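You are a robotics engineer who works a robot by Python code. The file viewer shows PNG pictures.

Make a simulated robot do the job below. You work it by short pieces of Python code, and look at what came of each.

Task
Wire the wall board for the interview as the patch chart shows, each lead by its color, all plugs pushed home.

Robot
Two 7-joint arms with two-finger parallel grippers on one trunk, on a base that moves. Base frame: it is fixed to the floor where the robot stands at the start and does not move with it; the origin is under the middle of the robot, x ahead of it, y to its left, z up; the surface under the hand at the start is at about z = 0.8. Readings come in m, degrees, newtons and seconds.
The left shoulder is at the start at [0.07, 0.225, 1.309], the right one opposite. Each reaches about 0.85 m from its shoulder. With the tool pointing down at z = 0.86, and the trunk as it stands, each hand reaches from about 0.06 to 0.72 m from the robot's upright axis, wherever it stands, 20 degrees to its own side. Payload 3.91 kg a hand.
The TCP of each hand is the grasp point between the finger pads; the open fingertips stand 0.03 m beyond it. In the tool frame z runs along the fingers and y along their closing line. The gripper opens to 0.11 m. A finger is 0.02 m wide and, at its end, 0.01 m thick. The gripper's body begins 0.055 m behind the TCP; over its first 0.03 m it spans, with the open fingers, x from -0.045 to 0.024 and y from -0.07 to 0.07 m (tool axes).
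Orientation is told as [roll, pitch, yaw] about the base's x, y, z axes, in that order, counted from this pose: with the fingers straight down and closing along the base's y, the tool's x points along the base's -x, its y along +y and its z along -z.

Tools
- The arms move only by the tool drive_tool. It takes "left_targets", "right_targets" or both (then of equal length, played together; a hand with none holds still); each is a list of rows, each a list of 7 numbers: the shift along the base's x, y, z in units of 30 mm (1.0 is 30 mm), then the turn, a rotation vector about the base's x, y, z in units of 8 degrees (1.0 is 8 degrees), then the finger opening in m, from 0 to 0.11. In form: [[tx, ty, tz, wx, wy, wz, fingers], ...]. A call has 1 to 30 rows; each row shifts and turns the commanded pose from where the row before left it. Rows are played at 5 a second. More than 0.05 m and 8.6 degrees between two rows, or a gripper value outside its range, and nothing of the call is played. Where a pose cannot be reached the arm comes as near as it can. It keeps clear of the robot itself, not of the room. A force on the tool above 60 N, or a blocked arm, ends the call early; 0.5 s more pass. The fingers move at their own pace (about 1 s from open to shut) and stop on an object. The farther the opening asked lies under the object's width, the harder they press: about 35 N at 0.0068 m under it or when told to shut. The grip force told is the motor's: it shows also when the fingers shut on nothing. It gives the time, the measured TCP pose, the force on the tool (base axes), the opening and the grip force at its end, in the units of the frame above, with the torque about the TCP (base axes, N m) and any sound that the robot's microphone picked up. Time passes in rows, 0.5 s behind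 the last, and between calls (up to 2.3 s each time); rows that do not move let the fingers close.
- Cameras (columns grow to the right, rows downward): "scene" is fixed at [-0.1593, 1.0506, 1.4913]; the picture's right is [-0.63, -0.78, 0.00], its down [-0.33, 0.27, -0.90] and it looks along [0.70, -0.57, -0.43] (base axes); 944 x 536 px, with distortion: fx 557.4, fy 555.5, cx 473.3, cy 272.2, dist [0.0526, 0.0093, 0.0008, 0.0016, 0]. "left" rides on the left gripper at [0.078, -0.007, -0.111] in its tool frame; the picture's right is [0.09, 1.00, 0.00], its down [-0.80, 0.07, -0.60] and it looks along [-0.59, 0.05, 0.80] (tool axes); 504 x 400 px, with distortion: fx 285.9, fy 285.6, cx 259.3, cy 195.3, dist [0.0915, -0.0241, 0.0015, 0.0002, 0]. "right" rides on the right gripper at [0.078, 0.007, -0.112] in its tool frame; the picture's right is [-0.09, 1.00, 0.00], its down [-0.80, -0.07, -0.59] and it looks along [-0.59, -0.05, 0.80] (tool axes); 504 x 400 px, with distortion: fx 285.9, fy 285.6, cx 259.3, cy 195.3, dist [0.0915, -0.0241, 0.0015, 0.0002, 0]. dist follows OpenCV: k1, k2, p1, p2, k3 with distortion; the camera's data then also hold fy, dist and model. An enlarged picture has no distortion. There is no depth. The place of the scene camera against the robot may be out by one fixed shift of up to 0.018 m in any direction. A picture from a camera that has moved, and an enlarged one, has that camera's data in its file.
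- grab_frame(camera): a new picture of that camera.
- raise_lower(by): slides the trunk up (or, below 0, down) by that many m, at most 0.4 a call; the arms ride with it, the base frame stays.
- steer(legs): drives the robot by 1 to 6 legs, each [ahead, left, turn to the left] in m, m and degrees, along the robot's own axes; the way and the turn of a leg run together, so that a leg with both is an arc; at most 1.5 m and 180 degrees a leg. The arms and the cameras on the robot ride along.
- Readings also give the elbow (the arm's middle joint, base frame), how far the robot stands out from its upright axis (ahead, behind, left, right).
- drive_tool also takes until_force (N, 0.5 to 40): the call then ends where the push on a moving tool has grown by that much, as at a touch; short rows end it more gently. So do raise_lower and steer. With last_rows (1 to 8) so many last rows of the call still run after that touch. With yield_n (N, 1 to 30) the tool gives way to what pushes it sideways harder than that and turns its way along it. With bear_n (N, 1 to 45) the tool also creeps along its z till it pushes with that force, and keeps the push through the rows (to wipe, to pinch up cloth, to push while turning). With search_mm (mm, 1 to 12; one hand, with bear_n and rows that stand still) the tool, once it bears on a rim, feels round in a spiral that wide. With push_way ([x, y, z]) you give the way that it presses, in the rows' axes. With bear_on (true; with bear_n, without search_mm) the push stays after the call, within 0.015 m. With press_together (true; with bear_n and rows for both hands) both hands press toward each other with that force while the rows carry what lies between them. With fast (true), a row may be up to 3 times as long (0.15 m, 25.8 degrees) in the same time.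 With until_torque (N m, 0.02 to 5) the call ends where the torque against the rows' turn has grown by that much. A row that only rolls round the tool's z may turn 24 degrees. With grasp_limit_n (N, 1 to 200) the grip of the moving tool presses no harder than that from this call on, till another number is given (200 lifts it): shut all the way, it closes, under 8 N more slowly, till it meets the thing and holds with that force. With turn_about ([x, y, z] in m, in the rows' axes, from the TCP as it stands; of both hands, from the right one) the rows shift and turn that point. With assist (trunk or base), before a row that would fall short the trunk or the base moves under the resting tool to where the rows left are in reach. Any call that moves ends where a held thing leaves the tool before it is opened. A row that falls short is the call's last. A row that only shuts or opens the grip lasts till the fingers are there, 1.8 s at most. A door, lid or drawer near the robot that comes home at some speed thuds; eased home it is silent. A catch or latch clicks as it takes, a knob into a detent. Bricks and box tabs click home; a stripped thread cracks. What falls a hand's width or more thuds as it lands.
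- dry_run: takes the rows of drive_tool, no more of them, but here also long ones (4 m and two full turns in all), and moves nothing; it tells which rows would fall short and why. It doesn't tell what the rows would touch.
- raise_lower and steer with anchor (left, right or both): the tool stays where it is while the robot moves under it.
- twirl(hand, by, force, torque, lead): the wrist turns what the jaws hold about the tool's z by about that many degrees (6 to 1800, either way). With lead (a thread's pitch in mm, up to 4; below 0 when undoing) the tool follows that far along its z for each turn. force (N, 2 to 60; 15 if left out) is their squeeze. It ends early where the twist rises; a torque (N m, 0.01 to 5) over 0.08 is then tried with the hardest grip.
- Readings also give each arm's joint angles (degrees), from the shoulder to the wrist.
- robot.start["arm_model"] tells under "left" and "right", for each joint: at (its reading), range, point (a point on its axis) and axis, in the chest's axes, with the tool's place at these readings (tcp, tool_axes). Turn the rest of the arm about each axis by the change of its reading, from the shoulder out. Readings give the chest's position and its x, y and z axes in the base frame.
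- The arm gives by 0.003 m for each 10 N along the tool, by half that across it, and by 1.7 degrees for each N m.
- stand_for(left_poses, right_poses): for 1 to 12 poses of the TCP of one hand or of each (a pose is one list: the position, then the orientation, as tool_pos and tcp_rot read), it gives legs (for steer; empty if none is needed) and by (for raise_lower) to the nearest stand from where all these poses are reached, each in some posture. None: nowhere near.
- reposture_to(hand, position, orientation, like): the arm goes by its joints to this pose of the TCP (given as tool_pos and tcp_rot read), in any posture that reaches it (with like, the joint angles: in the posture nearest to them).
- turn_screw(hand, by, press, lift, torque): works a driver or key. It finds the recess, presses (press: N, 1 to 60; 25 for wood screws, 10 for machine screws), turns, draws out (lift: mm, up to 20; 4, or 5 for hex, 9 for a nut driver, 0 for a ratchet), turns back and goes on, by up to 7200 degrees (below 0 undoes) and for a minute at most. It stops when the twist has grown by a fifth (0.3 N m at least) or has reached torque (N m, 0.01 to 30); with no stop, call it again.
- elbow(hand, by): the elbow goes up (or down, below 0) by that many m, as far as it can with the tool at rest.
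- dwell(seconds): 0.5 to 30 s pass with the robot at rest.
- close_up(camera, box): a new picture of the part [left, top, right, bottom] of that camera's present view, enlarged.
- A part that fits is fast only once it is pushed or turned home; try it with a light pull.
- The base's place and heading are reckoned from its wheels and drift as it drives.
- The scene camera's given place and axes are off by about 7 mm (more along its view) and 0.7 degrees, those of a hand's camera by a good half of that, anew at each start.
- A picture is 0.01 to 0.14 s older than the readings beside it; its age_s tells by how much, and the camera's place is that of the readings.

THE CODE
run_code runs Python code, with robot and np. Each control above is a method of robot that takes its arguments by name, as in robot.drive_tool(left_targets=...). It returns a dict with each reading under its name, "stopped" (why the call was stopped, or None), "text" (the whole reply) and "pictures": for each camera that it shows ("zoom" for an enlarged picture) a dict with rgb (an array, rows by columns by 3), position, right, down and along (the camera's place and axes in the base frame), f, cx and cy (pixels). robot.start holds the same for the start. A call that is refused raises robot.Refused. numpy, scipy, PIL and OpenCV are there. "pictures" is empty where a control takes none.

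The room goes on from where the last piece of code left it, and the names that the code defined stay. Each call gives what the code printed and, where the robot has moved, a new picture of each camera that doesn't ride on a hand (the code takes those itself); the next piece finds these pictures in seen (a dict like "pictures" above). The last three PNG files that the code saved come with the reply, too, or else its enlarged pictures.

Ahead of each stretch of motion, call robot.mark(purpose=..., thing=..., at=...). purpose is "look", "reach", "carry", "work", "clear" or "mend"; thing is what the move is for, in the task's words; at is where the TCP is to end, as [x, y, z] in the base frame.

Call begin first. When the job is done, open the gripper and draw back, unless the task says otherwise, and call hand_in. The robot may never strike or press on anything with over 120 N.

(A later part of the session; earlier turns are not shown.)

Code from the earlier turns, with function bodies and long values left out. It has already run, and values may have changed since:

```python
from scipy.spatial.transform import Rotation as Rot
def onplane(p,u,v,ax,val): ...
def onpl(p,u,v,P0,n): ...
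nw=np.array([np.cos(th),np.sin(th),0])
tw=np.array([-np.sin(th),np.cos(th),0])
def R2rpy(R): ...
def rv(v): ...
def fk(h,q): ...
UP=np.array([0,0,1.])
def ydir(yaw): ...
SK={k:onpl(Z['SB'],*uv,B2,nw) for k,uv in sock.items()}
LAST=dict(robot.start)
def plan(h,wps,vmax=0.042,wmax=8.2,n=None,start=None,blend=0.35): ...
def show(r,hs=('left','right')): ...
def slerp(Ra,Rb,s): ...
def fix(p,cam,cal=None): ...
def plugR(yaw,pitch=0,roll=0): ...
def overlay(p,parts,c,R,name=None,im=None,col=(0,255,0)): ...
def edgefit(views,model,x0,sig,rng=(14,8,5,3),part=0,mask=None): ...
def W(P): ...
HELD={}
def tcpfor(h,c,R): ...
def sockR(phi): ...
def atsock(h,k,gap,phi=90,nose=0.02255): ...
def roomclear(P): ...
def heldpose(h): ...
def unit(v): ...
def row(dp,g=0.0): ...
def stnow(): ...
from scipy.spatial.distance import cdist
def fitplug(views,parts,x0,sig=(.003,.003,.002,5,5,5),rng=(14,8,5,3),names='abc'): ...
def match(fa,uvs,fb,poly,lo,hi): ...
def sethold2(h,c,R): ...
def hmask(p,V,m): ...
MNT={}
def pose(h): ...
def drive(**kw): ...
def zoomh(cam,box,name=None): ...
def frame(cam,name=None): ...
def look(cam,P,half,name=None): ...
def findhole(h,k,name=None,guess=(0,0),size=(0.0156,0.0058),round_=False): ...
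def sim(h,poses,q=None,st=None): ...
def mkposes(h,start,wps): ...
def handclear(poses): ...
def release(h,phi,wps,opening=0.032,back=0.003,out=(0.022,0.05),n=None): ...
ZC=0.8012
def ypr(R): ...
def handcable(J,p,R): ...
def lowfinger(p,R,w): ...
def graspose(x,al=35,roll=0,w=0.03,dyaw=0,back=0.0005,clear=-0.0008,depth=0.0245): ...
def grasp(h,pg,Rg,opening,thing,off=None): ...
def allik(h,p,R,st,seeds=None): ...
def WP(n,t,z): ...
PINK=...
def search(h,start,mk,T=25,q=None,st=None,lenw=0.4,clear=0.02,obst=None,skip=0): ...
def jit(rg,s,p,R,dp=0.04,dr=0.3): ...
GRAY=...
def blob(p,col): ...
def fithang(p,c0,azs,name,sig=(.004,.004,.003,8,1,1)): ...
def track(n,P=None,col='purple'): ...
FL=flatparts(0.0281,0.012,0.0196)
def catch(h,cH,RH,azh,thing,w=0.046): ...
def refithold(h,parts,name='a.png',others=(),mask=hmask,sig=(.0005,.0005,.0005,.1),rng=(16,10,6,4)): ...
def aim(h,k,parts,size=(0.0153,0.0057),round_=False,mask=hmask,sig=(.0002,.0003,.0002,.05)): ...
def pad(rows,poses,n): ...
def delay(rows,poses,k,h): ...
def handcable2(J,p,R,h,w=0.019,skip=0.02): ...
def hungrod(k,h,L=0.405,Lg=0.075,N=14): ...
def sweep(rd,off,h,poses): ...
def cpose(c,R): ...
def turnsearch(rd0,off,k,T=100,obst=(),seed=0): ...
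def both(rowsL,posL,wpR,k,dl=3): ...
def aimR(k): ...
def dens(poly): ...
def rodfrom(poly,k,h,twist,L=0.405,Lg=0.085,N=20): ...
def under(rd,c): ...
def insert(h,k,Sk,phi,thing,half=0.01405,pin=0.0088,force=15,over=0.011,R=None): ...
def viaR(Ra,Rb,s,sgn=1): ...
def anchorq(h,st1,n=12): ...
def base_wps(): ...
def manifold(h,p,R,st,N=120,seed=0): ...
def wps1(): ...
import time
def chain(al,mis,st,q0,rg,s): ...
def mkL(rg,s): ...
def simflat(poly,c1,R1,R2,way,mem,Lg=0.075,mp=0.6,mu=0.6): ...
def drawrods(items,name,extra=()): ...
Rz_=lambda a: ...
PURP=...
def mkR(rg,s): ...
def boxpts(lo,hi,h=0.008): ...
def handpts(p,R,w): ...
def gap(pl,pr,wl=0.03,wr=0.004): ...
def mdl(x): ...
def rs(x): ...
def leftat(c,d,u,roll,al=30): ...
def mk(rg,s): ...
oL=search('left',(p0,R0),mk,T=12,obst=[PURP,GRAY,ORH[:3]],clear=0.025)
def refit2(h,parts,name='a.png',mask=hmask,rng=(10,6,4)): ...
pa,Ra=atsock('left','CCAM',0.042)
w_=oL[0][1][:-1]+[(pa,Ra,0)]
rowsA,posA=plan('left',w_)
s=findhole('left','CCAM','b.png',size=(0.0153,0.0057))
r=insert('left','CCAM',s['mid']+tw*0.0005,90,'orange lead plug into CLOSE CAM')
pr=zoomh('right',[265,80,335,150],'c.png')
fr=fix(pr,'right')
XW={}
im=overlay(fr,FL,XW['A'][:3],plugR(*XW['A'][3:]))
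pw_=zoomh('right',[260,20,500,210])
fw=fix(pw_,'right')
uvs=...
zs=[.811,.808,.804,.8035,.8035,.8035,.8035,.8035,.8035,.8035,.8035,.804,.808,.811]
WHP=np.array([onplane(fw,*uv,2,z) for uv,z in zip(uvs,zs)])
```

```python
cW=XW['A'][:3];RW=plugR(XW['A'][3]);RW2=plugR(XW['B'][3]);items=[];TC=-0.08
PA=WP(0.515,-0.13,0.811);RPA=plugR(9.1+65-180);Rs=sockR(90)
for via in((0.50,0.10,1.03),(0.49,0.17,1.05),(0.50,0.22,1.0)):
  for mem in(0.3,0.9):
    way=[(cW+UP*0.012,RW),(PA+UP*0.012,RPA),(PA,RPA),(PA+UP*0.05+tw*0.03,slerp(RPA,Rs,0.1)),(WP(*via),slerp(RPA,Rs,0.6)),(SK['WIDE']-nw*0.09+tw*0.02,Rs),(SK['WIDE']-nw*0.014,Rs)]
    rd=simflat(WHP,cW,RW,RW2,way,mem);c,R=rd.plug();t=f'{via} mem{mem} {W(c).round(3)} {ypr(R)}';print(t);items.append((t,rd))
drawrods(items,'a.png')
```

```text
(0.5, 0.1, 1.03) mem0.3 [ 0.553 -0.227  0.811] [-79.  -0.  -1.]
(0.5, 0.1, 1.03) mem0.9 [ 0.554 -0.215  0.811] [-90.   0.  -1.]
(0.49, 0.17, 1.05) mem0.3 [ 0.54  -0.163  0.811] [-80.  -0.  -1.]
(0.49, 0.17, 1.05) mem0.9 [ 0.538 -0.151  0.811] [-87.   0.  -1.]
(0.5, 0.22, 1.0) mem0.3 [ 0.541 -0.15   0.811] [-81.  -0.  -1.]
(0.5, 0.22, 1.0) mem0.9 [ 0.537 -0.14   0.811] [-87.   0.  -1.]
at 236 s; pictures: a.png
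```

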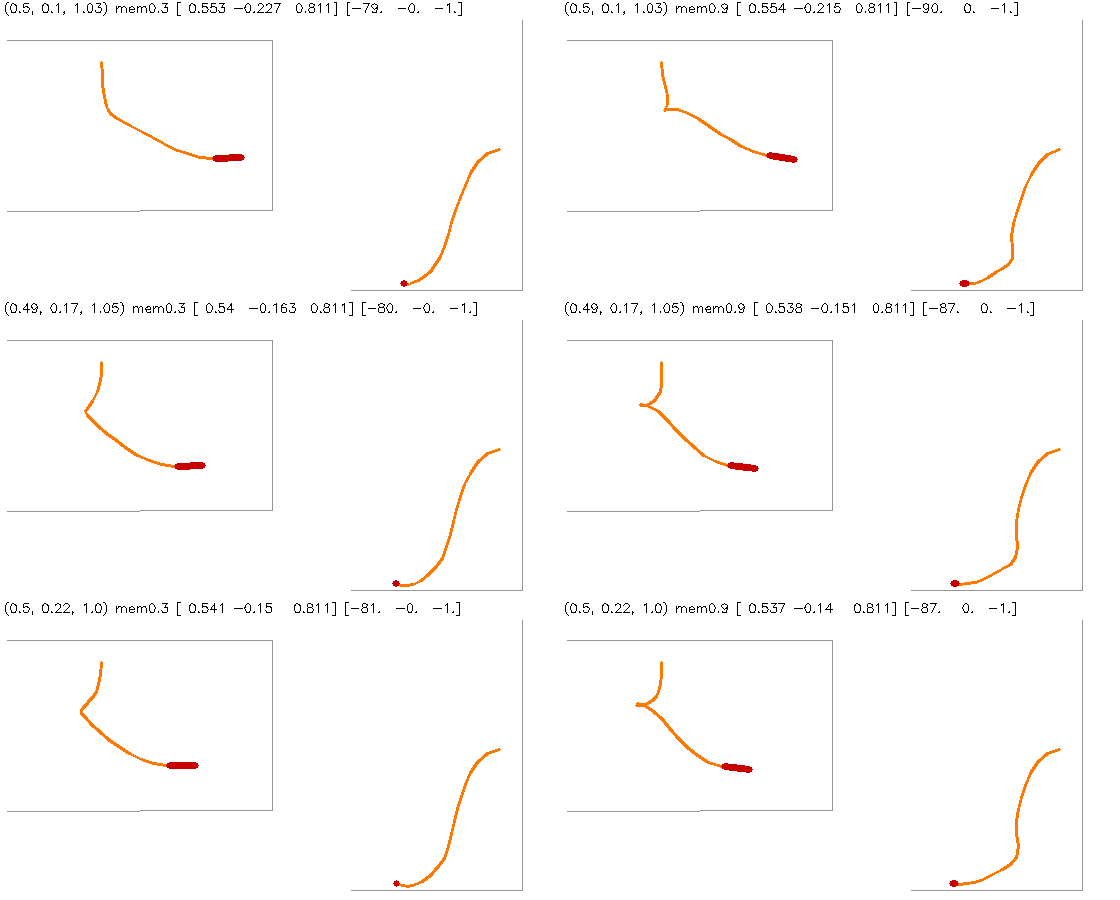

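```python
ps=look('scene',WP(0.68,-0.12,1.1),80);fs=fix(ps,'scene');fl=fix(frame('left'),'left')
for uv in((648,285),(595,260),(560,170),(535,60),(527,400)):
    print(uv,[W(onpl(fs,*uv,WP(0,t,0),tw)).round(3).tolist() for t in(-0.2,-0.15,-0.1)])
X=match(fl,[(300,100),(400,75),(500,59)],fs,[(510,0),(535,60),(560,170),(595,260),(630,305)],0.08,0.4);print(W(X).round(3))
```

```text
(648, 285) [[0.641, -0.2, 1.085], [0.616, -0.15, 1.101], [0.591, -0.1, 1.117]]
(595, 260) [[0.667, -0.2, 1.09], [0.641, -0.15, 1.106], [0.615, -0.1, 1.122]]
(560, 170) [[0.689, -0.2, 1.126], [0.662, -0.15, 1.14], [0.635, -0.1, 1.154]]
(535, 60) [[0.707, -0.2, 1.17], [0.679, -0.15, 1.183], [0.651, -0.1, 1.196]]
(527, 400) [[0.692, -0.2, 1.021], [0.665, -0.15, 1.04], [0.638, -0.1, 1.058]]
[ 0.7021 -0.0343  1.202 ] 0.4
[ 0.6837 -0.0348  1.1704] 1.1
[ 0.6702 -0.0318  1.148 ] 0.8
[[ 0.688 -0.145  1.202]
 [ 0.67  -0.143  1.17 ]
 [ 0.657 -0.138  1.148]]
at 236 s; pictures: 780_zoom.png
```

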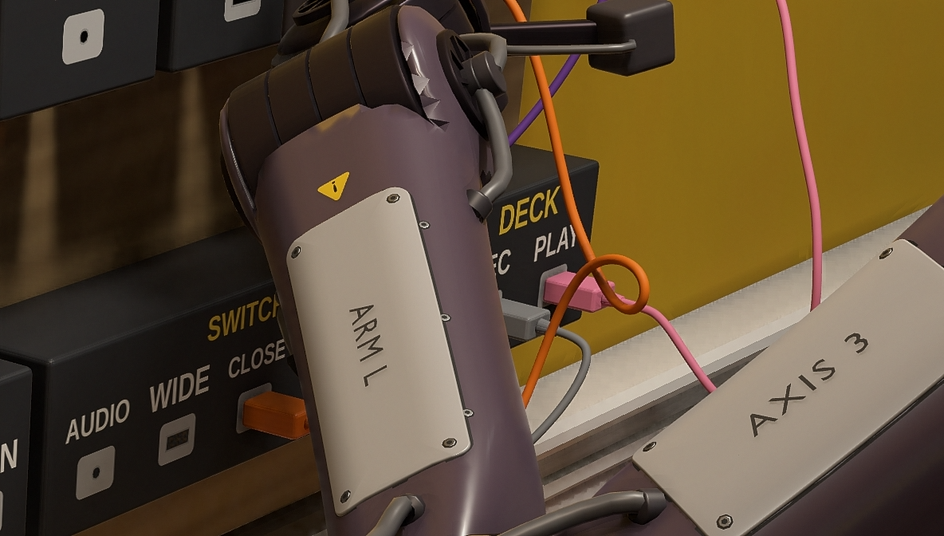

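```python
ORH=np.array([WP(*a) for a in[(0.712,-0.142,1.215),(0.688,-0.145,1.2),(0.657,-0.138,1.148),(0.63,-0.13,1.11),(0.598,-0.12,1.105),(0.62,-0.115,1.12),(0.64,-0.10,1.055),(0.655,-0.085,0.995),(0.685,-0.075,0.995),(0.712,-0.072,1.035)]])
def densify(J,k=4): return np.vstack([np.linspace(a,b,k) for a,b in zip(J[:-1],J[1:])])
def armjoints(h,q,st=None):
    st=st or stnow();P=fk(h,q)[2];return P@rv([0,0,np.radians(st[2])]).T+[st[0],st[1],st[3]]
def armclear(h,Q,obst,st=None):
    O=np.vstack([densify(o) for o in obst]) if obst else None;oc=9;rc=9
    for q in Q:
        J=armjoints(h,q,st);A=densify(J[3:7],5)
        if O is not None:oc=min(oc,cdist(A,O).min()-0.052)
        rc=min(rc,min(roomclear(A).values())-0.052)
    return round(float(oc),3),round(float(rc),3)
def search2(h,start,mk,T=15,q=None,st=None,obst=(),clear=0.02,oclear=0.015,skip=0,mmin=8,nmax=28):
    out=[];t0=time.time();rg=np.random.default_rng(int(time.time())%1000);i=0
    while time.time()-t0<T:
        wps=mk(rg,0 if i==0 else rg.uniform(0.2,1));i+=1
        P=mkposes(h,start,wps);Q,e,m=sim(h,P,q,st)
        if e>0.002 and i>1:continue
        cl=min(v[0] for k,v in handclear(P[skip:]).items());oc=min([9]+[handcable(o,p,R).min() for o in obst for p,R in P[skip:]]);ao,ar=armclear(h,Q[skip:],obst,st);oc=min(oc,ao);cl=min(cl,ar)
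        L=np.linalg.norm(np.diff([start[0]]+[p for p,R in P],axis=0),axis=1).sum();j6=np.degrees(np.abs(Q[:,5]).max())
        sc=(min(m[len(m)//4:].min(),12)+0.3*min(m[-1],20) if e<0.002 else -100-e*1000)-0.4*len(P)-30*L-1000*max(0,clear-cl)-1000*max(0,oclear-oc)-0.5*max(0,j6-72)-5*max(0,len(P)-nmax)
        out.append((sc,wps,len(P),round(e,4),round(m.min(),1),round(cl,3),round(float(oc),3),np.degrees(Q[-1]).round()))
        if i==1 and e<0.002 and m[len(m)//4:].min()>mmin and cl>clear and oc>oclear and j6<75 and len(P)<=nmax:break
    out.sort(key=lambda a:-a[0]);print(i,'tried; score n err margin room cable q')
    for o in out[:3]:print(round(o[0],1),*o[2:])
    return out
print(W(armjoints('left',np.radians(LAST['left_joint angles']))).round(3),W(np.array(LAST['left_elbow'])))
pg,Rg=graspose(XW['A'],-8);pre=pg+UP*0.04+ydir(XW['A'][3])*0.005
print(allik('left',pg,Rg,stnow())[:2],[handcable(o,pre,Rg) for o in(ORH,PINK,GRAY)])
tp,tR=pose('left');st0=(tp-nw*0.025+tw*0.05,tR);print(np.degrees(Rot.from_matrix(Rg@tR.T).as_rotvec()))
def mk(rg,s):
    a=jit(rg,s,WP(0.58,-0.02,1.15),slerp(tR,Rg,0.2),0.025,0.2);b=jit(rg,s,WP(0.47,-0.14,0.97),slerp(tR,Rg,0.65),0.03,0.25)
    return [(a[0],a[1],0.028),(b[0],b[1],0.028),(pre,Rg,0.028)]
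oL=search2('left',st0,mk,T=25,obst=[ORH,PINK,PURP,GRAY])
```

```text
[[ 0.255  0.06   1.308]
 [ 0.269  0.129  1.308]
 [ 0.306  0.186  1.249]
 [ 0.411  0.309  1.113]
 [ 0.592  0.113  1.215]
 [ 0.624  0.045  1.219]
 [ 0.652 -0.002  1.219]] [0.4108 0.309  1.1114]
depth 0.0245
[(13, [17, -10, -49, 73, -14, -94, -64]), (13, [17, -10, -55, 74, 11, -94, -84])] [array([0.188, 0.104, 0.143]), array([0.058, 0.044, 0.039]), array([0.122, 0.072, 0.115])]
[  94.1058  -84.0103 -126.5443]
192 tried; score n err margin room cable q
-24.6 25 0.0004 0.0 0.052 0.023 [  75.  -15. -107.   65.  -78.  -14.   44.]
-25.0 24 0.0003 0.0 0.048 0.015 [  73.  -14. -105.   64.  -79.  -16.   42.]
-25.0 24 0.0002 0.0 0.051 0.015 [ 69. -13. -99.  63. -82. -23.  40.]
at 236 s; pictures: none, as the robot has not moved
```

```python
pg,Rg=graspose(XW['A'],-3);pre=pg+UP*0.04+ydir(XW['A'][3])*0.008
def mk(rg,s):
    a=jit(rg,s,WP(0.58,-0.02,1.13),slerp(tR,Rg,0.22),0.03,0.25);b=jit(rg,s,WP(0.49,-0.13,0.95),slerp(tR,Rg,0.65),0.035,0.3)
    return [(a[0],a[1],0.028),(b[0],b[1],0.028),(pre,Rg,0.028)]
oL=search2('left',st0,mk,T=35,obst=[ORH,PINK,PURP,GRAY],nmax=27)
rowsA,posA=release('left',90,oL[0][1],opening=0.026)
pR0,RR0=pose('right');pw=WP(0.38,-0.50,1.05)
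rowsB,posB=plan('right',[(pw,RR0,0.03)],vmax=0.03);n=len(rowsA);rowsB,posB=pad(rowsB,posB,n)
Q,e,m=sim('right',posB);print(e,m.min(),np.degrees(Q[-1]).round());Q,e,m=sim('left',posA);print(m.round(),n,min(gap(posA,posB,0.03,0.03)))
print(robot.dry_run(left_targets=rowsA,right_targets=rowsB)['text'])
```

```text
depth 0.0245
247 tried; score n err margin room cable q
-22.7 25 0.0004 0.0 0.06 0.02 [  72.  -11. -102.   66.  -77.  -15.   40.]
-24.6 24 0.0001 0.0 0.052 0.021 [ 65. -10. -92.  64. -82. -25.  35.]
-24.8 24 0.0001 0.0 0.055 0.021 [ 63.  -9. -90.  63. -84. -28.  34.]
0.047905652367900876 0.0 [ 142.   79. -147.  131.  -84.    2. -172.]
[25. 25. 23. 19. 16. 13. 12. 11. 12. 13. 14. 16. 17. 19. 16. 10.  5.  0.  0.  0.  0.  0.  0.  1.  3.  5.  6.  7.] 28 0.131
right hand would fall short: row 9, 10, 11 (row 9: joint 3, 5, 7 at its end (1 is at the shoulder); short by 0.022 m and 0.0 degrees; another posture of the arm reaches the last pose; with assist the robot looks for a place from which the rows are in reach)
at 236 s; pictures: scene
```

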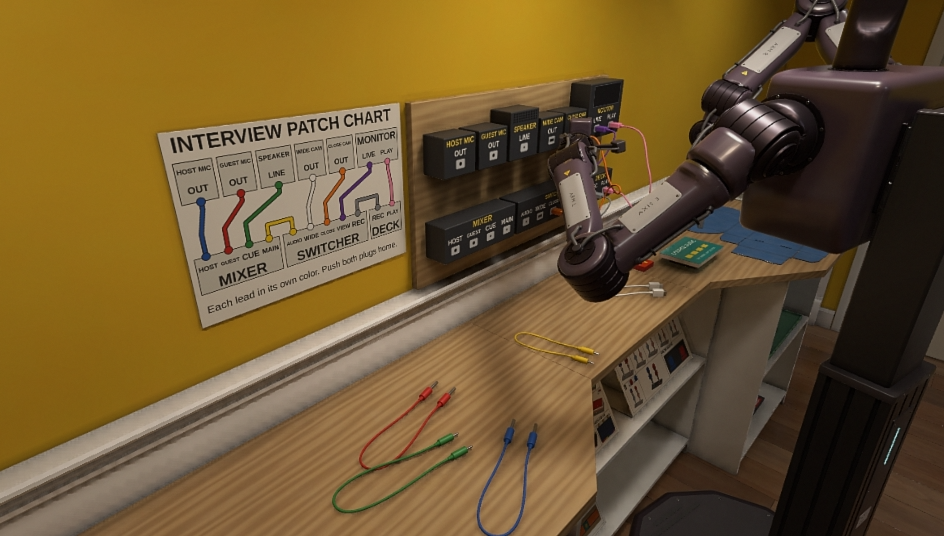

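```python
def mkR(rg,s):
    p,R=jit(rg,s,WP(0.42,-0.50,1.0),Rz_(-50)@RR0,0.02,0.4);return [(p,R,0.03)]
oR=search2('right',(pR0,RR0),mkR,T=6,obst=[PINK],mmin=14,oclear=0.05)
rowsB,posB=plan('right',oR[0][1],vmax=0.03);rowsB,posB=pad(rowsB,posB,n);print(W(posB[-1][0]),R2rpy(posB[-1][1]),min(gap(posA,posB,0.03,0.03)))
t=robot.dry_run(left_targets=rowsA,right_targets=rowsB)['text'];print(t)
if 'every row' in t:
    robot.mark(purpose='reach',thing='white lead plug',at=[float(a) for a in pg])
    r=drive(left_targets=rowsA,right_targets=rowsB);show(r)
    pl=look('left',XW['A'][:3],50);ps=look('scene',WP(0.68,-0.1,1.1),90,'c.png');frame('left','b.png')
    xA=fitplug([pl],FL,XW['A'],sig=(.003,.003,.0003,4,1,1))
```

```text
154 tried; score n err margin room cable q
-8.7 10 0.0002 0.0 0.203 0.077 [ 131.  126. -134.  128.  -71.  -10. -160.]
-9.1 11 0.0001 0.0 0.206 0.077 [ 132.  125. -136.  126.  -70.   -8. -150.]
-9.6 9 0.0001 0.0 0.205 0.077 [ 133.  117. -138.  128.  -74.  -18. -163.]
[ 0.4112 -0.5005  0.9867] [  19.1987   21.8103 -104.0541] 0.131
every row is in reach
stopped: None t 242.8
left [0.5605, -0.1794, 0.8752] [-0.4, 2.1, -130.7] F [-0.6, -0.1, 0.2] M [0.02, 0.02, -0.01] w 0.0278 0.1 q [81.7, -12.4, -114.7, 70.8, -67.4, -1.7, 47.4] el [0.5279, 0.0741, 1.2571]
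right [0.4858, -0.4271, 0.9855] [19.2, 21.6, -103.9] F [0.7, 0.9, -0.6] M [0.02, 0.03, 0.02] w 0.0305 0.1 q [109.2, 116.2, -123.8, 129.9, -56.0, -5.6, -155.9] el [0.0984, -0.549, 1.2588]
  >> left joints allow a turn about the tool's z of: [100.0, -130.0] | right joints allow a turn about the tool's z of: [330.0, -20.0]
fit [   0.5637   -0.1755    0.8106 -131.3559   -2.6974    0.0638] 0.12 39
at 243 s; pictures: scene, c.png, b.png, a.png
```

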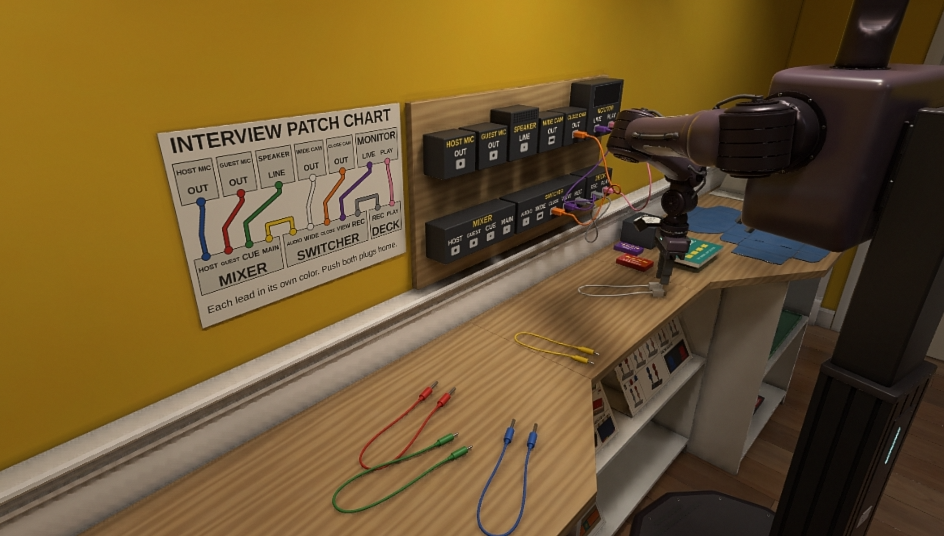

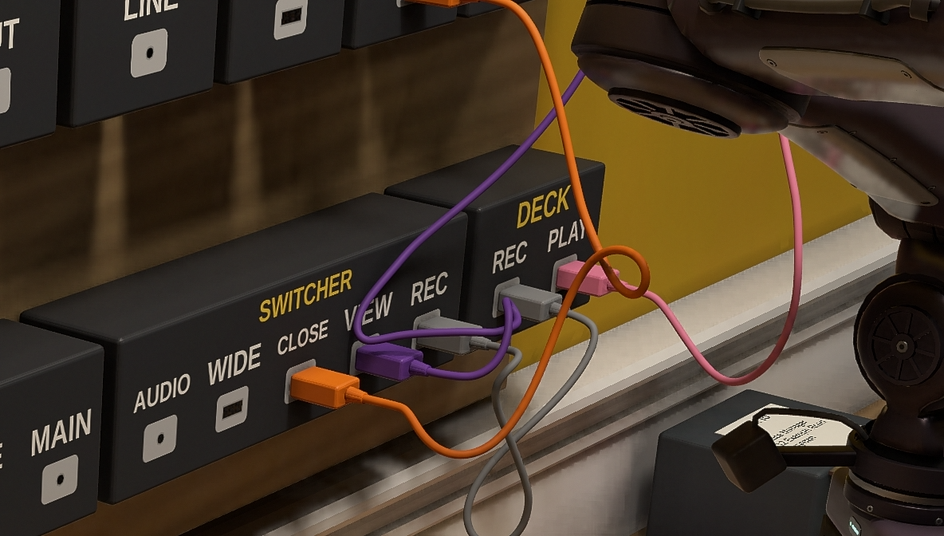

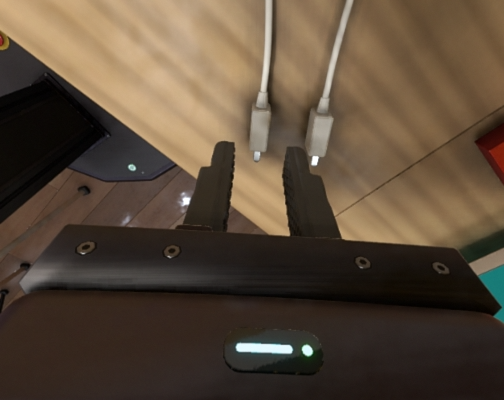

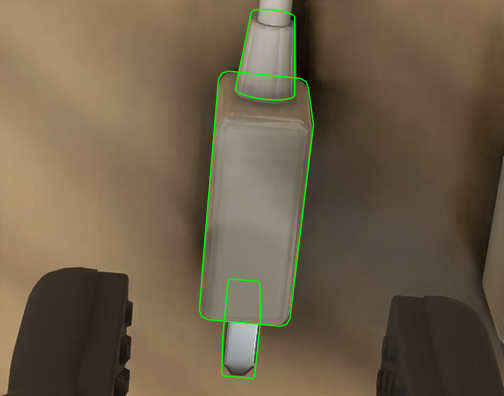

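```python
xA[4]=0;xA[5]=0;xA[:3]=(xA[:3]*2+XW['A'][:3])/3;xA[2]=0.8108;pg,Rg=graspose(xA,-3,clear=0.0)
r=grasp('left',pg,Rg,0.026,'white lead plug')
sethold2('left',xA[:3],plugR(*xA[3:]))
PA=WP(0.508,-0.105,0.8111);RPA=plugR(9.1+70-180);p1,R1=tcpfor('left',PA,RPA);p0,R0=pose('left')
rowsA,posA=plan('left',[(p0+UP*0.01+tw*0.008-nw*0.003,R0,0),(p1+UP*0.01-tw*0.01,R1,0),(p1,R1,0)],vmax=0.028)
xP=np.array([*PA,9.1+70-180,0,0]);p2,R2=graspose(xP,30)
rowsT,posT=plan('left',[(p2,R2,0.0155)],start=(p1,R1),n=6)
Q,e,m=sim('left',posA+posT);print(len(rowsA),e,m.round(),armclear('left',Q,[ORH,PINK]),[min(float(handcable(o,p,R).min()) for p,R in posA+posT) for o in(ORH,PINK,GRAY)],[round(lowfinger(p,R,0.015)-ZC,4) for p,R in posT])
print(robot.dry_run(left_targets=rowsA+rowsT)['text'])
```

```text
depth 0.0245
stopped: None t 244.9
left [0.5624, -0.176, 0.836] [-0.1, 3.0, -131.3] F [0.6, -0.2, 0.7] M [-0.01, -0.06, 0.01] w 0.0108 35.2 q [75.3, -13.0, -115.5, 64.8, -66.0, -6.2, 42.1] el [0.518, 0.0699, 1.2275]
  >> left joints allow a turn about the tool's z of: [90.0, -150.0]
target [ 0.5633 -0.176   0.8353] [   0.        3.     -131.3559] est [ 0.5631 -0.1759  0.8356]
alpha -2.964339962475033 [-0.0004  0.      0.0248]
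depth 0.0245
8 0.00011319622861986377 [12. 17. 16. 16. 16. 16. 16. 17. 21. 29. 34. 34. 35. 35.] (0.015, 0.094) [0.043, 0.024, 0.063] [np.float64(0.0042), np.float64(0.0024), np.float64(0.0012), np.float64(0.0006), np.float64(0.0004), np.float64(0.0003)]
every row is in reach
at 245 s; pictures: scene
```

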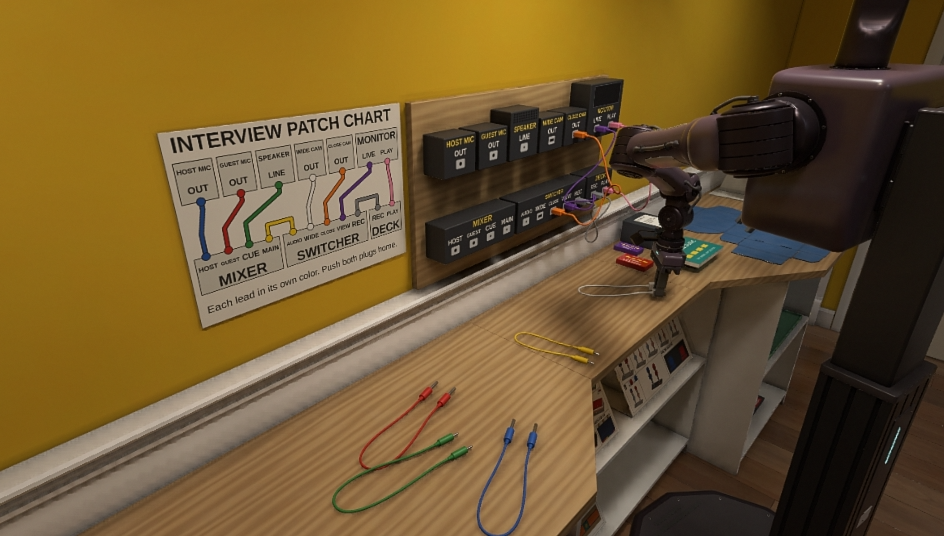

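```python
robot.mark(purpose='carry',thing='white lead plug',at=[float(a) for a in p2])
for r_ in rowsT:r_[6]=0.0155
r=drive(left_targets=rowsA+[row([0,0,0],0.0155)]+rowsT);show(r,('left',))
pl=look('left',PA,50);ps=look('scene',PA+tw*-0.05+nw*0.05,60,'c.png');xA=fitplug([pl],FL,xP,sig=(.002,.002,.0001,4,0.3,5));print(pose('left')[1].T@(xA[:3]-pose('left')[0]))
```

```text
stopped: None t 249.2
left [0.5204, -0.0107, 0.8323] [0.3, -29.7, -101.0] F [0.4, 0.3, 0.1] M [-0.01, -0.01, 0.01] w 0.0163 0.1 q [68.6, 43.2, -113.0, 104.6, -33.7, -3.7, 43.8] el [0.4691, 0.3508, 1.2133]
  >> left joints allow a turn about the tool's z of: [230.0, -140.0]
fit [   0.518    -0.0251    0.8111 -108.0905   -0.0006    1.0047] 0.63 35
[-0.0024 -0.0002  0.0257]
at 249 s; pictures: scene, c.png, a.png
```

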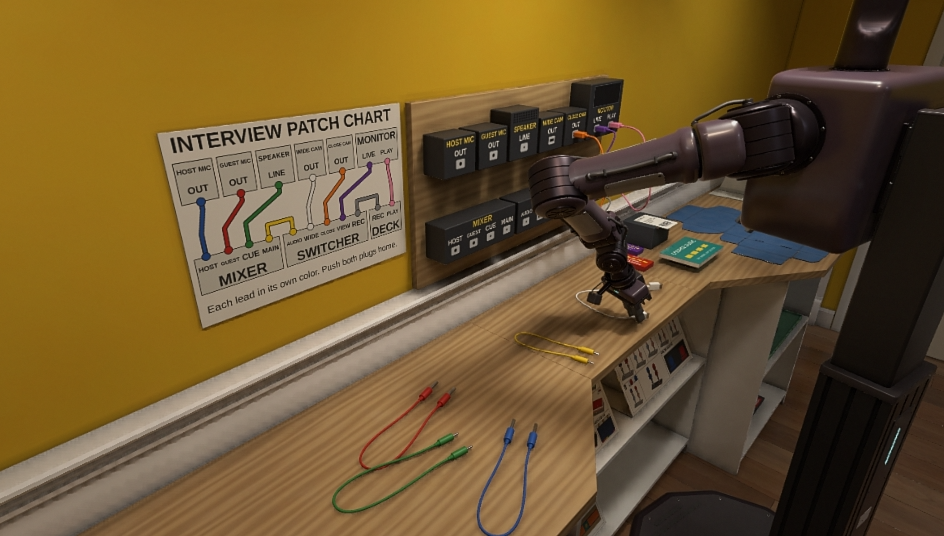

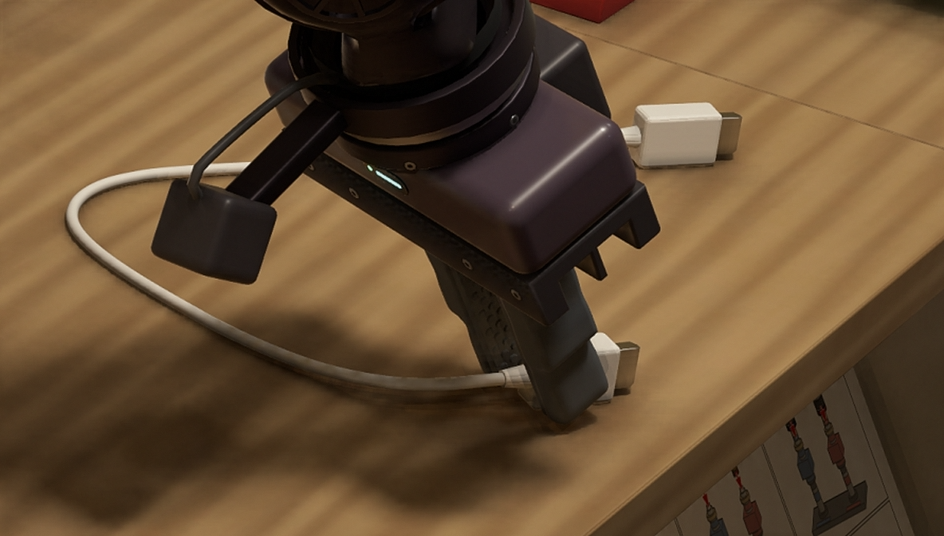

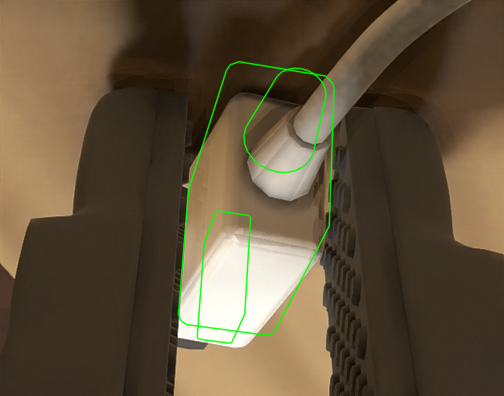

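```python
dd=ydir(-110);x0=np.array([*(PA+dd*0.005),-114,0,2]);x0[2]=0.8109
xA=fitplug([pl],FL,x0,sig=(.002,.002,.0001,4,0.3,5));tp,tR=pose('left');print(tR.T@(xA[:3]-tp),W(xA[:3]-PA))
```

```text
fit [   0.5154   -0.0339    0.8087 -116.1828   -0.7288    0.8262] 0.27 49
[-0.0092 -0.0011  0.0323] [-0.0045 -0.0102 -0.0024]
at 249 s; pictures: a.png
```

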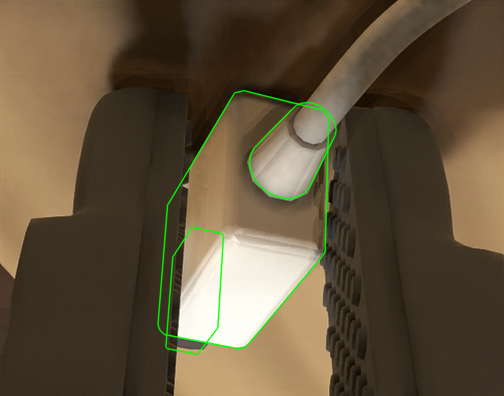

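```python
o_=fix(pl,'left')['position'];rr=unit(xA[:3]-o_);xA[:3]+=rr*(0.8109-xA[2])/rr[2];xG=np.array([*xA[:3],-106,0,0]);pg,Rg=graspose(xG,30)
rows,_=plan('left',[(pg,Rg,0.0155)],n=2);rows+=[row([0,0,0],0.0)]
robot.mark(purpose='reach',thing='white lead plug',at=[float(a) for a in pg])
r=drive(left_targets=rows);show(r,('left',))
pl=look('left',xG[:3],45);xA=fitplug([pl],FL,xG,sig=(.002,.002,.00001,0.5,0.01,0.5));sethold2('left',xA[:3],plugR(*xA[3:]))
ps=look('scene',xA[:3],22);fs=fix(ps,'scene');overlay(fs,FL,xA[:3],plugR(*xA[3:]),'b.png');
```

```text
depth 0.0245
stopped: None t 251.3
left [0.5182, -0.0194, 0.8324] [-0.3, -30.0, -105.8] F [0.2, -0.2, 1.7] M [-0.01, 0.01, -0.02] w 0.0109 32.2 q [69.3, 40.6, -113.1, 102.4, -35.9, -0.6, 41.1] el [0.4783, 0.3409, 1.214]
  >> left joints allow a turn about the tool's z of: [230.0, -140.0]
fit [   0.5155   -0.0296    0.8109 -103.6741    0.0001    0.0053] 0.39 26
alpha 29.89438676850201 [0.0005 0.     0.0241]
at 251 s; pictures: scene, a.png, b.png
```

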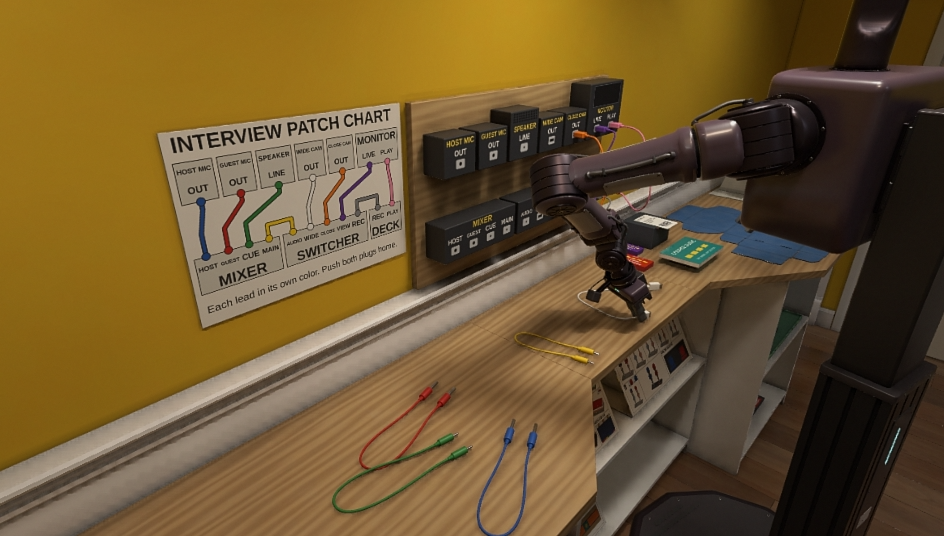

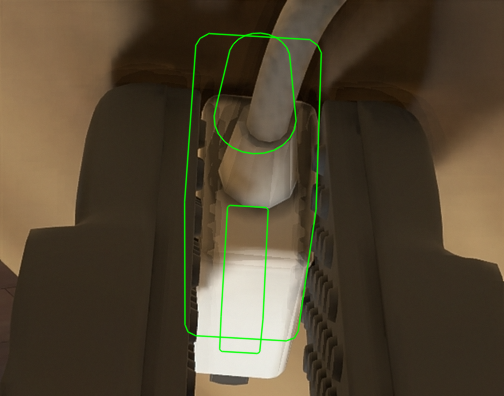

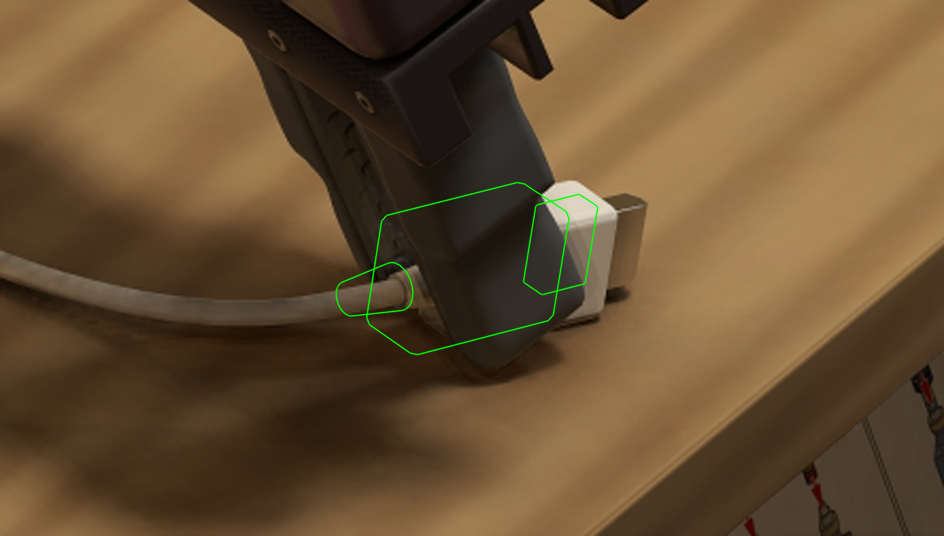

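```python
tp,tR=pose('left');yw=R2rpy(tR)[2];dd=ydir(yw);fl=fix(pl,'left')
for s0 in(0.008,0.011):
    c0=tp+tR[:,2]*0.0247+dd*s0;c0[2]=0.8109
    x,e,n=edgefit([fl],lambda x:(FL,c0+dd*x[0]+tR[:,1]*x[1],plugR(yw,x[2],0)),np.zeros(3),np.array([.003,.0004,1.5]),rng=(14,8,5,3));print(s0+x[0],x,e,n)
cW=c0+dd*x[0]+tR[:,1]*x[1];overlay(fl,FL,cW,plugR(yw,x[2],0),'a.png')
xs,e,n=edgefit([fs],lambda x:(FL,cW+dd*x[0]+UP*x[1],plugR(yw,x[2],0)),np.zeros(3),np.array([.003,.003,3]),rng=(20,14,8,5),mask=lambda p,V,m:m[0]>560);print(xs,e,n);overlay(fs,FL,cW+dd*xs[0]+UP*xs[1],plugR(yw,xs[2],0),'b.png');
```

```text
0.0092892526343551 [ 0.0013 -0.0001  0.3739] 0.6710142170347532 47
0.009299058016230273 [-0.0017 -0.0001  0.4002] 0.5854097502522821 46
[-0.0004 -0.0013 -0.2363] 0.21539047982125914 18
at 251 s; pictures: a.png, b.png
```

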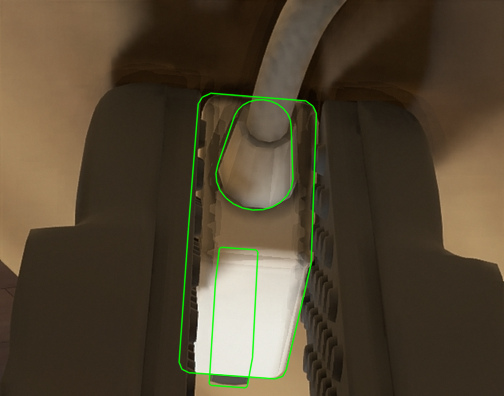

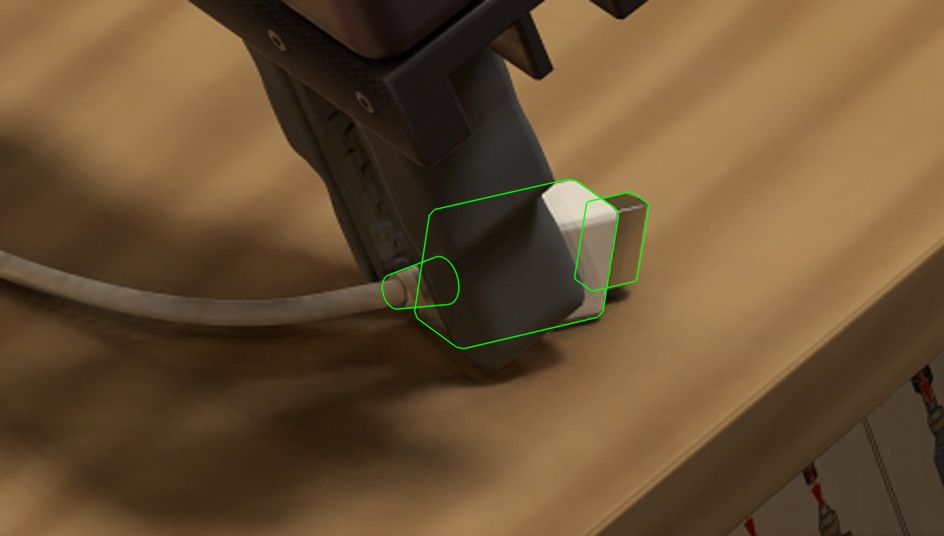

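```python
sethold2('left',cW,plugR(yw));p0,R0=pose('left');pa,Ra=atsock('left','WIDE',0.042);ct=HELD['left'][0]
def viap(c,R): return c-R@ct,R
def mk(rg,s):
    a=jit(rg,s,cW+UP*0.04+tw*0.04,slerp(R0,Ra,0.08),0.005,0.05);b=jit(rg,s,WP(0.53,0.19,1.04),slerp(R0,Ra,0.65),0.012,0.35);c=jit(rg,s,pa-nw*0.05+tw*0.03,slerp(R0,Ra,0.97),0.01,0.05)
    return [(*viap(*a),0),(*viap(*b),0),(*c,0),(pa,Ra,0)]
oL=search2('left',(p0,R0),mk,T=20,obst=[ORH,PURP],clear=0.025)
rowsA,posA=plan('left',oL[0][1]);print(len(rowsA),robot.dry_run(left_targets=rowsA)['text']);print([W(p+R@ct).round(3).tolist() for p,R in posA])
```

```text
alpha 29.90497831660437 [-0.0082  0.      0.0291]
193 tried; score n err margin room cable q
-8.6 20 0.0003 11.9 0.068 0.079 [  72.   72. -128.  109.   46.   18.  158.]
-9.1 22 0.0002 14.8 0.067 0.075 [  67.   73. -121.  109.   43.   19.  157.]
-11.0 24 0.0001 11.0 0.067 0.076 [  61.   74. -114.  109.   40.   20.  156.]
20 every row is in reach
[[0.499, -0.106, 0.826], [0.498, -0.077, 0.855], [0.501, -0.054, 0.874], [0.504, -0.031, 0.893], [0.508, -0.007, 0.911], [0.512, 0.017, 0.929], [0.516, 0.041, 0.947], [0.521, 0.066, 0.965], [0.525, 0.091, 0.983], [0.53, 0.117, 1.0], [0.537, 0.135, 1.015], [0.547, 0.143, 1.027], [0.56, 0.139, 1.035], [0.575, 0.124, 1.039], [0.592, 0.097, 1.039], [0.61, 0.067, 1.037], [0.627, 0.037, 1.035], [0.655, 0.007, 1.034], [0.677, -0.009, 1.034], [0.687, -0.016, 1.035]]
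at 251 s; pictures: scene
```

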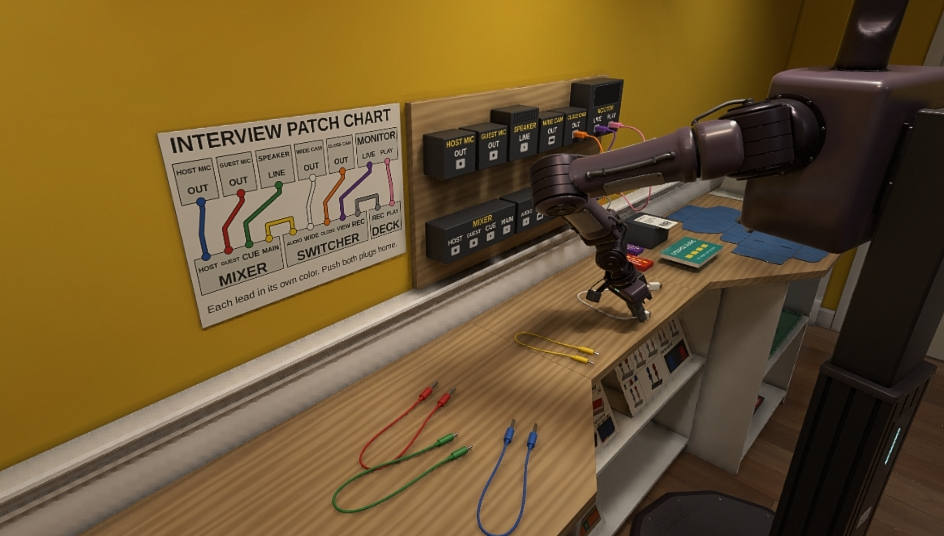

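```python
items=[];Rt=HELD['left'][1]
for mem in(0.3,0.9):
    way=[(XW['A'][:3]+UP*0.012,RW),(PA+UP*0.012,RPA),(cW,plugR(yw))]+[(p+R@ct,R@Rt) for p,R in posA]+[(SK['WIDE']-nw*0.014,Rs)]
    rd=simflat(WHP,XW['A'][:3],RW,RW2,way,mem);c,R=rd.plug();print(W(c).round(3),ypr(R))
robot.mark(purpose='carry',thing='white lead plug',at=[float(a) for a in pa])
r=drive(left_targets=rowsA);show(r,('left',))
refit2('left',FL,mask=lambda p,V,m:(V[2]<-0.003 and V[0]<-0.012) or(V[0]>0.012 and V[2]>0.008 and abs(V[1])<0.0045));s=findhole('left','WIDE','b.png',size=(0.0153,0.0057));print(W(heldpose('left')[0]-s['mid']));frame('left','c.png')
```

```text
[ 0.549 -0.173  0.811] [-82.  -0.  -1.]
[ 0.549 -0.164  0.811] [-86.   0.  -1.]
stopped: None t 255.7
left [0.6571, 0.1103, 1.0336] [-89.8, 0.0, 39.0] F [0.0, -0.1, -0.5] M [0.03, 0.01, 0.0] w 0.0108 32.0 q [63.4, 73.9, -117.2, 109.7, 41.3, 19.0, 156.0] el [0.3459, 0.4487, 1.2528]
  >> left joints allow a turn about the tool's z of: [330.0, -20.0]
in hand [-0.0007  0.0005  0.0011  0.0131] 0.26 21 [-0.0089  0.0005  0.0302]
kept [-0.0082  0.0004  0.0291]
hole t,z mm -0.8 0.1 score 0.75
[-0.064   0.0008 -0.0014]
at 256 s; pictures: scene, a.png, b.png, c.png
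```

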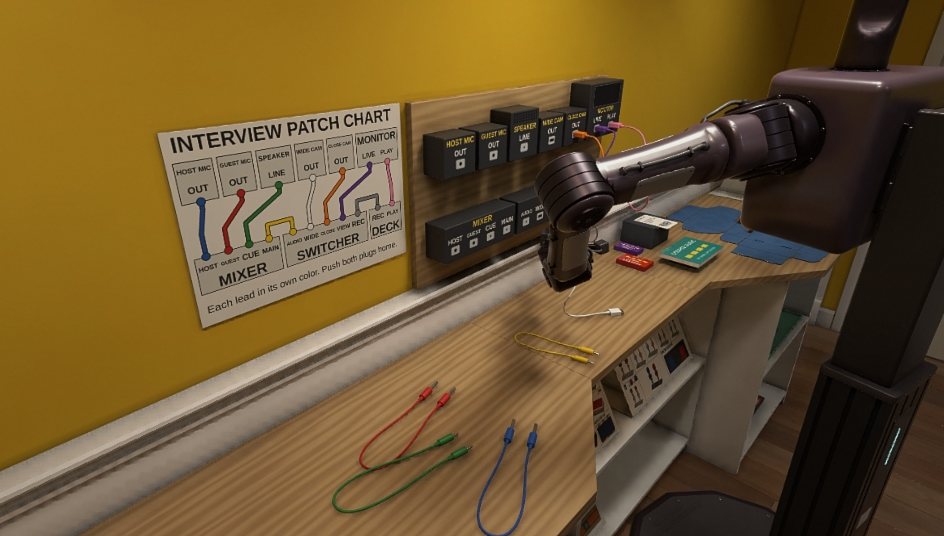

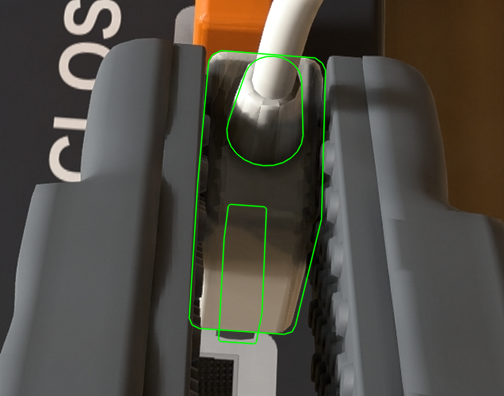

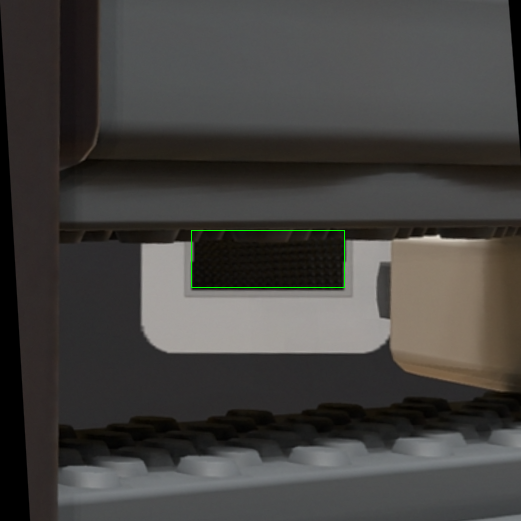

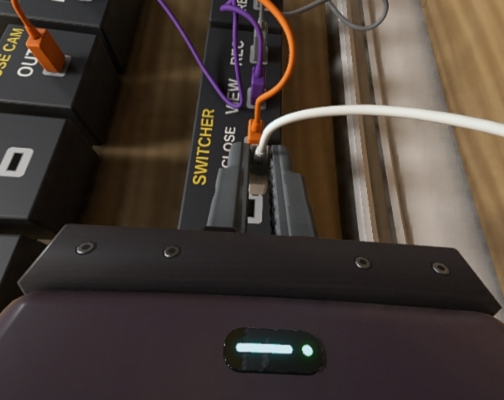

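```python
r=insert('left','WIDE',s['mid']+tw*0.0003-UP*0.0002,90,'white lead plug into WIDE')
frame('left','a.png');ps=zoomh('scene',[545,270,655,332],'b.png')
```

```text
stopped: stopped in row 18 (left hand): the force on the tool changed by as much as was asked; the commanded pose now lies on the row's line, as far along as the tool got t 260.1
left [0.7048, 0.1191, 1.0355] [-89.9, 0.2, 38.9] F [-5.9, 2.2, 1.2] M [-0.02, -0.04, 0.0] w 0.0108 31.4 q [63.6, 69.2, -112.7, 100.8, 39.2, 20.8, 162.0] el [0.3666, 0.4404, 1.2444]
  >> left joints allow a turn about the tool's z of: [340.0, -10.0] | heard: snap | stopped in row 18 (left hand): the force on the tool changed by as much as was asked; the commanded pose now lies on the row's line, as far along as the tool got
rel [-0.0152  0.0009  0.0003] home at -0.01405 F [-5.4763  3.1081  1.2   ]
at 260 s; pictures: scene, a.png, b.png
```

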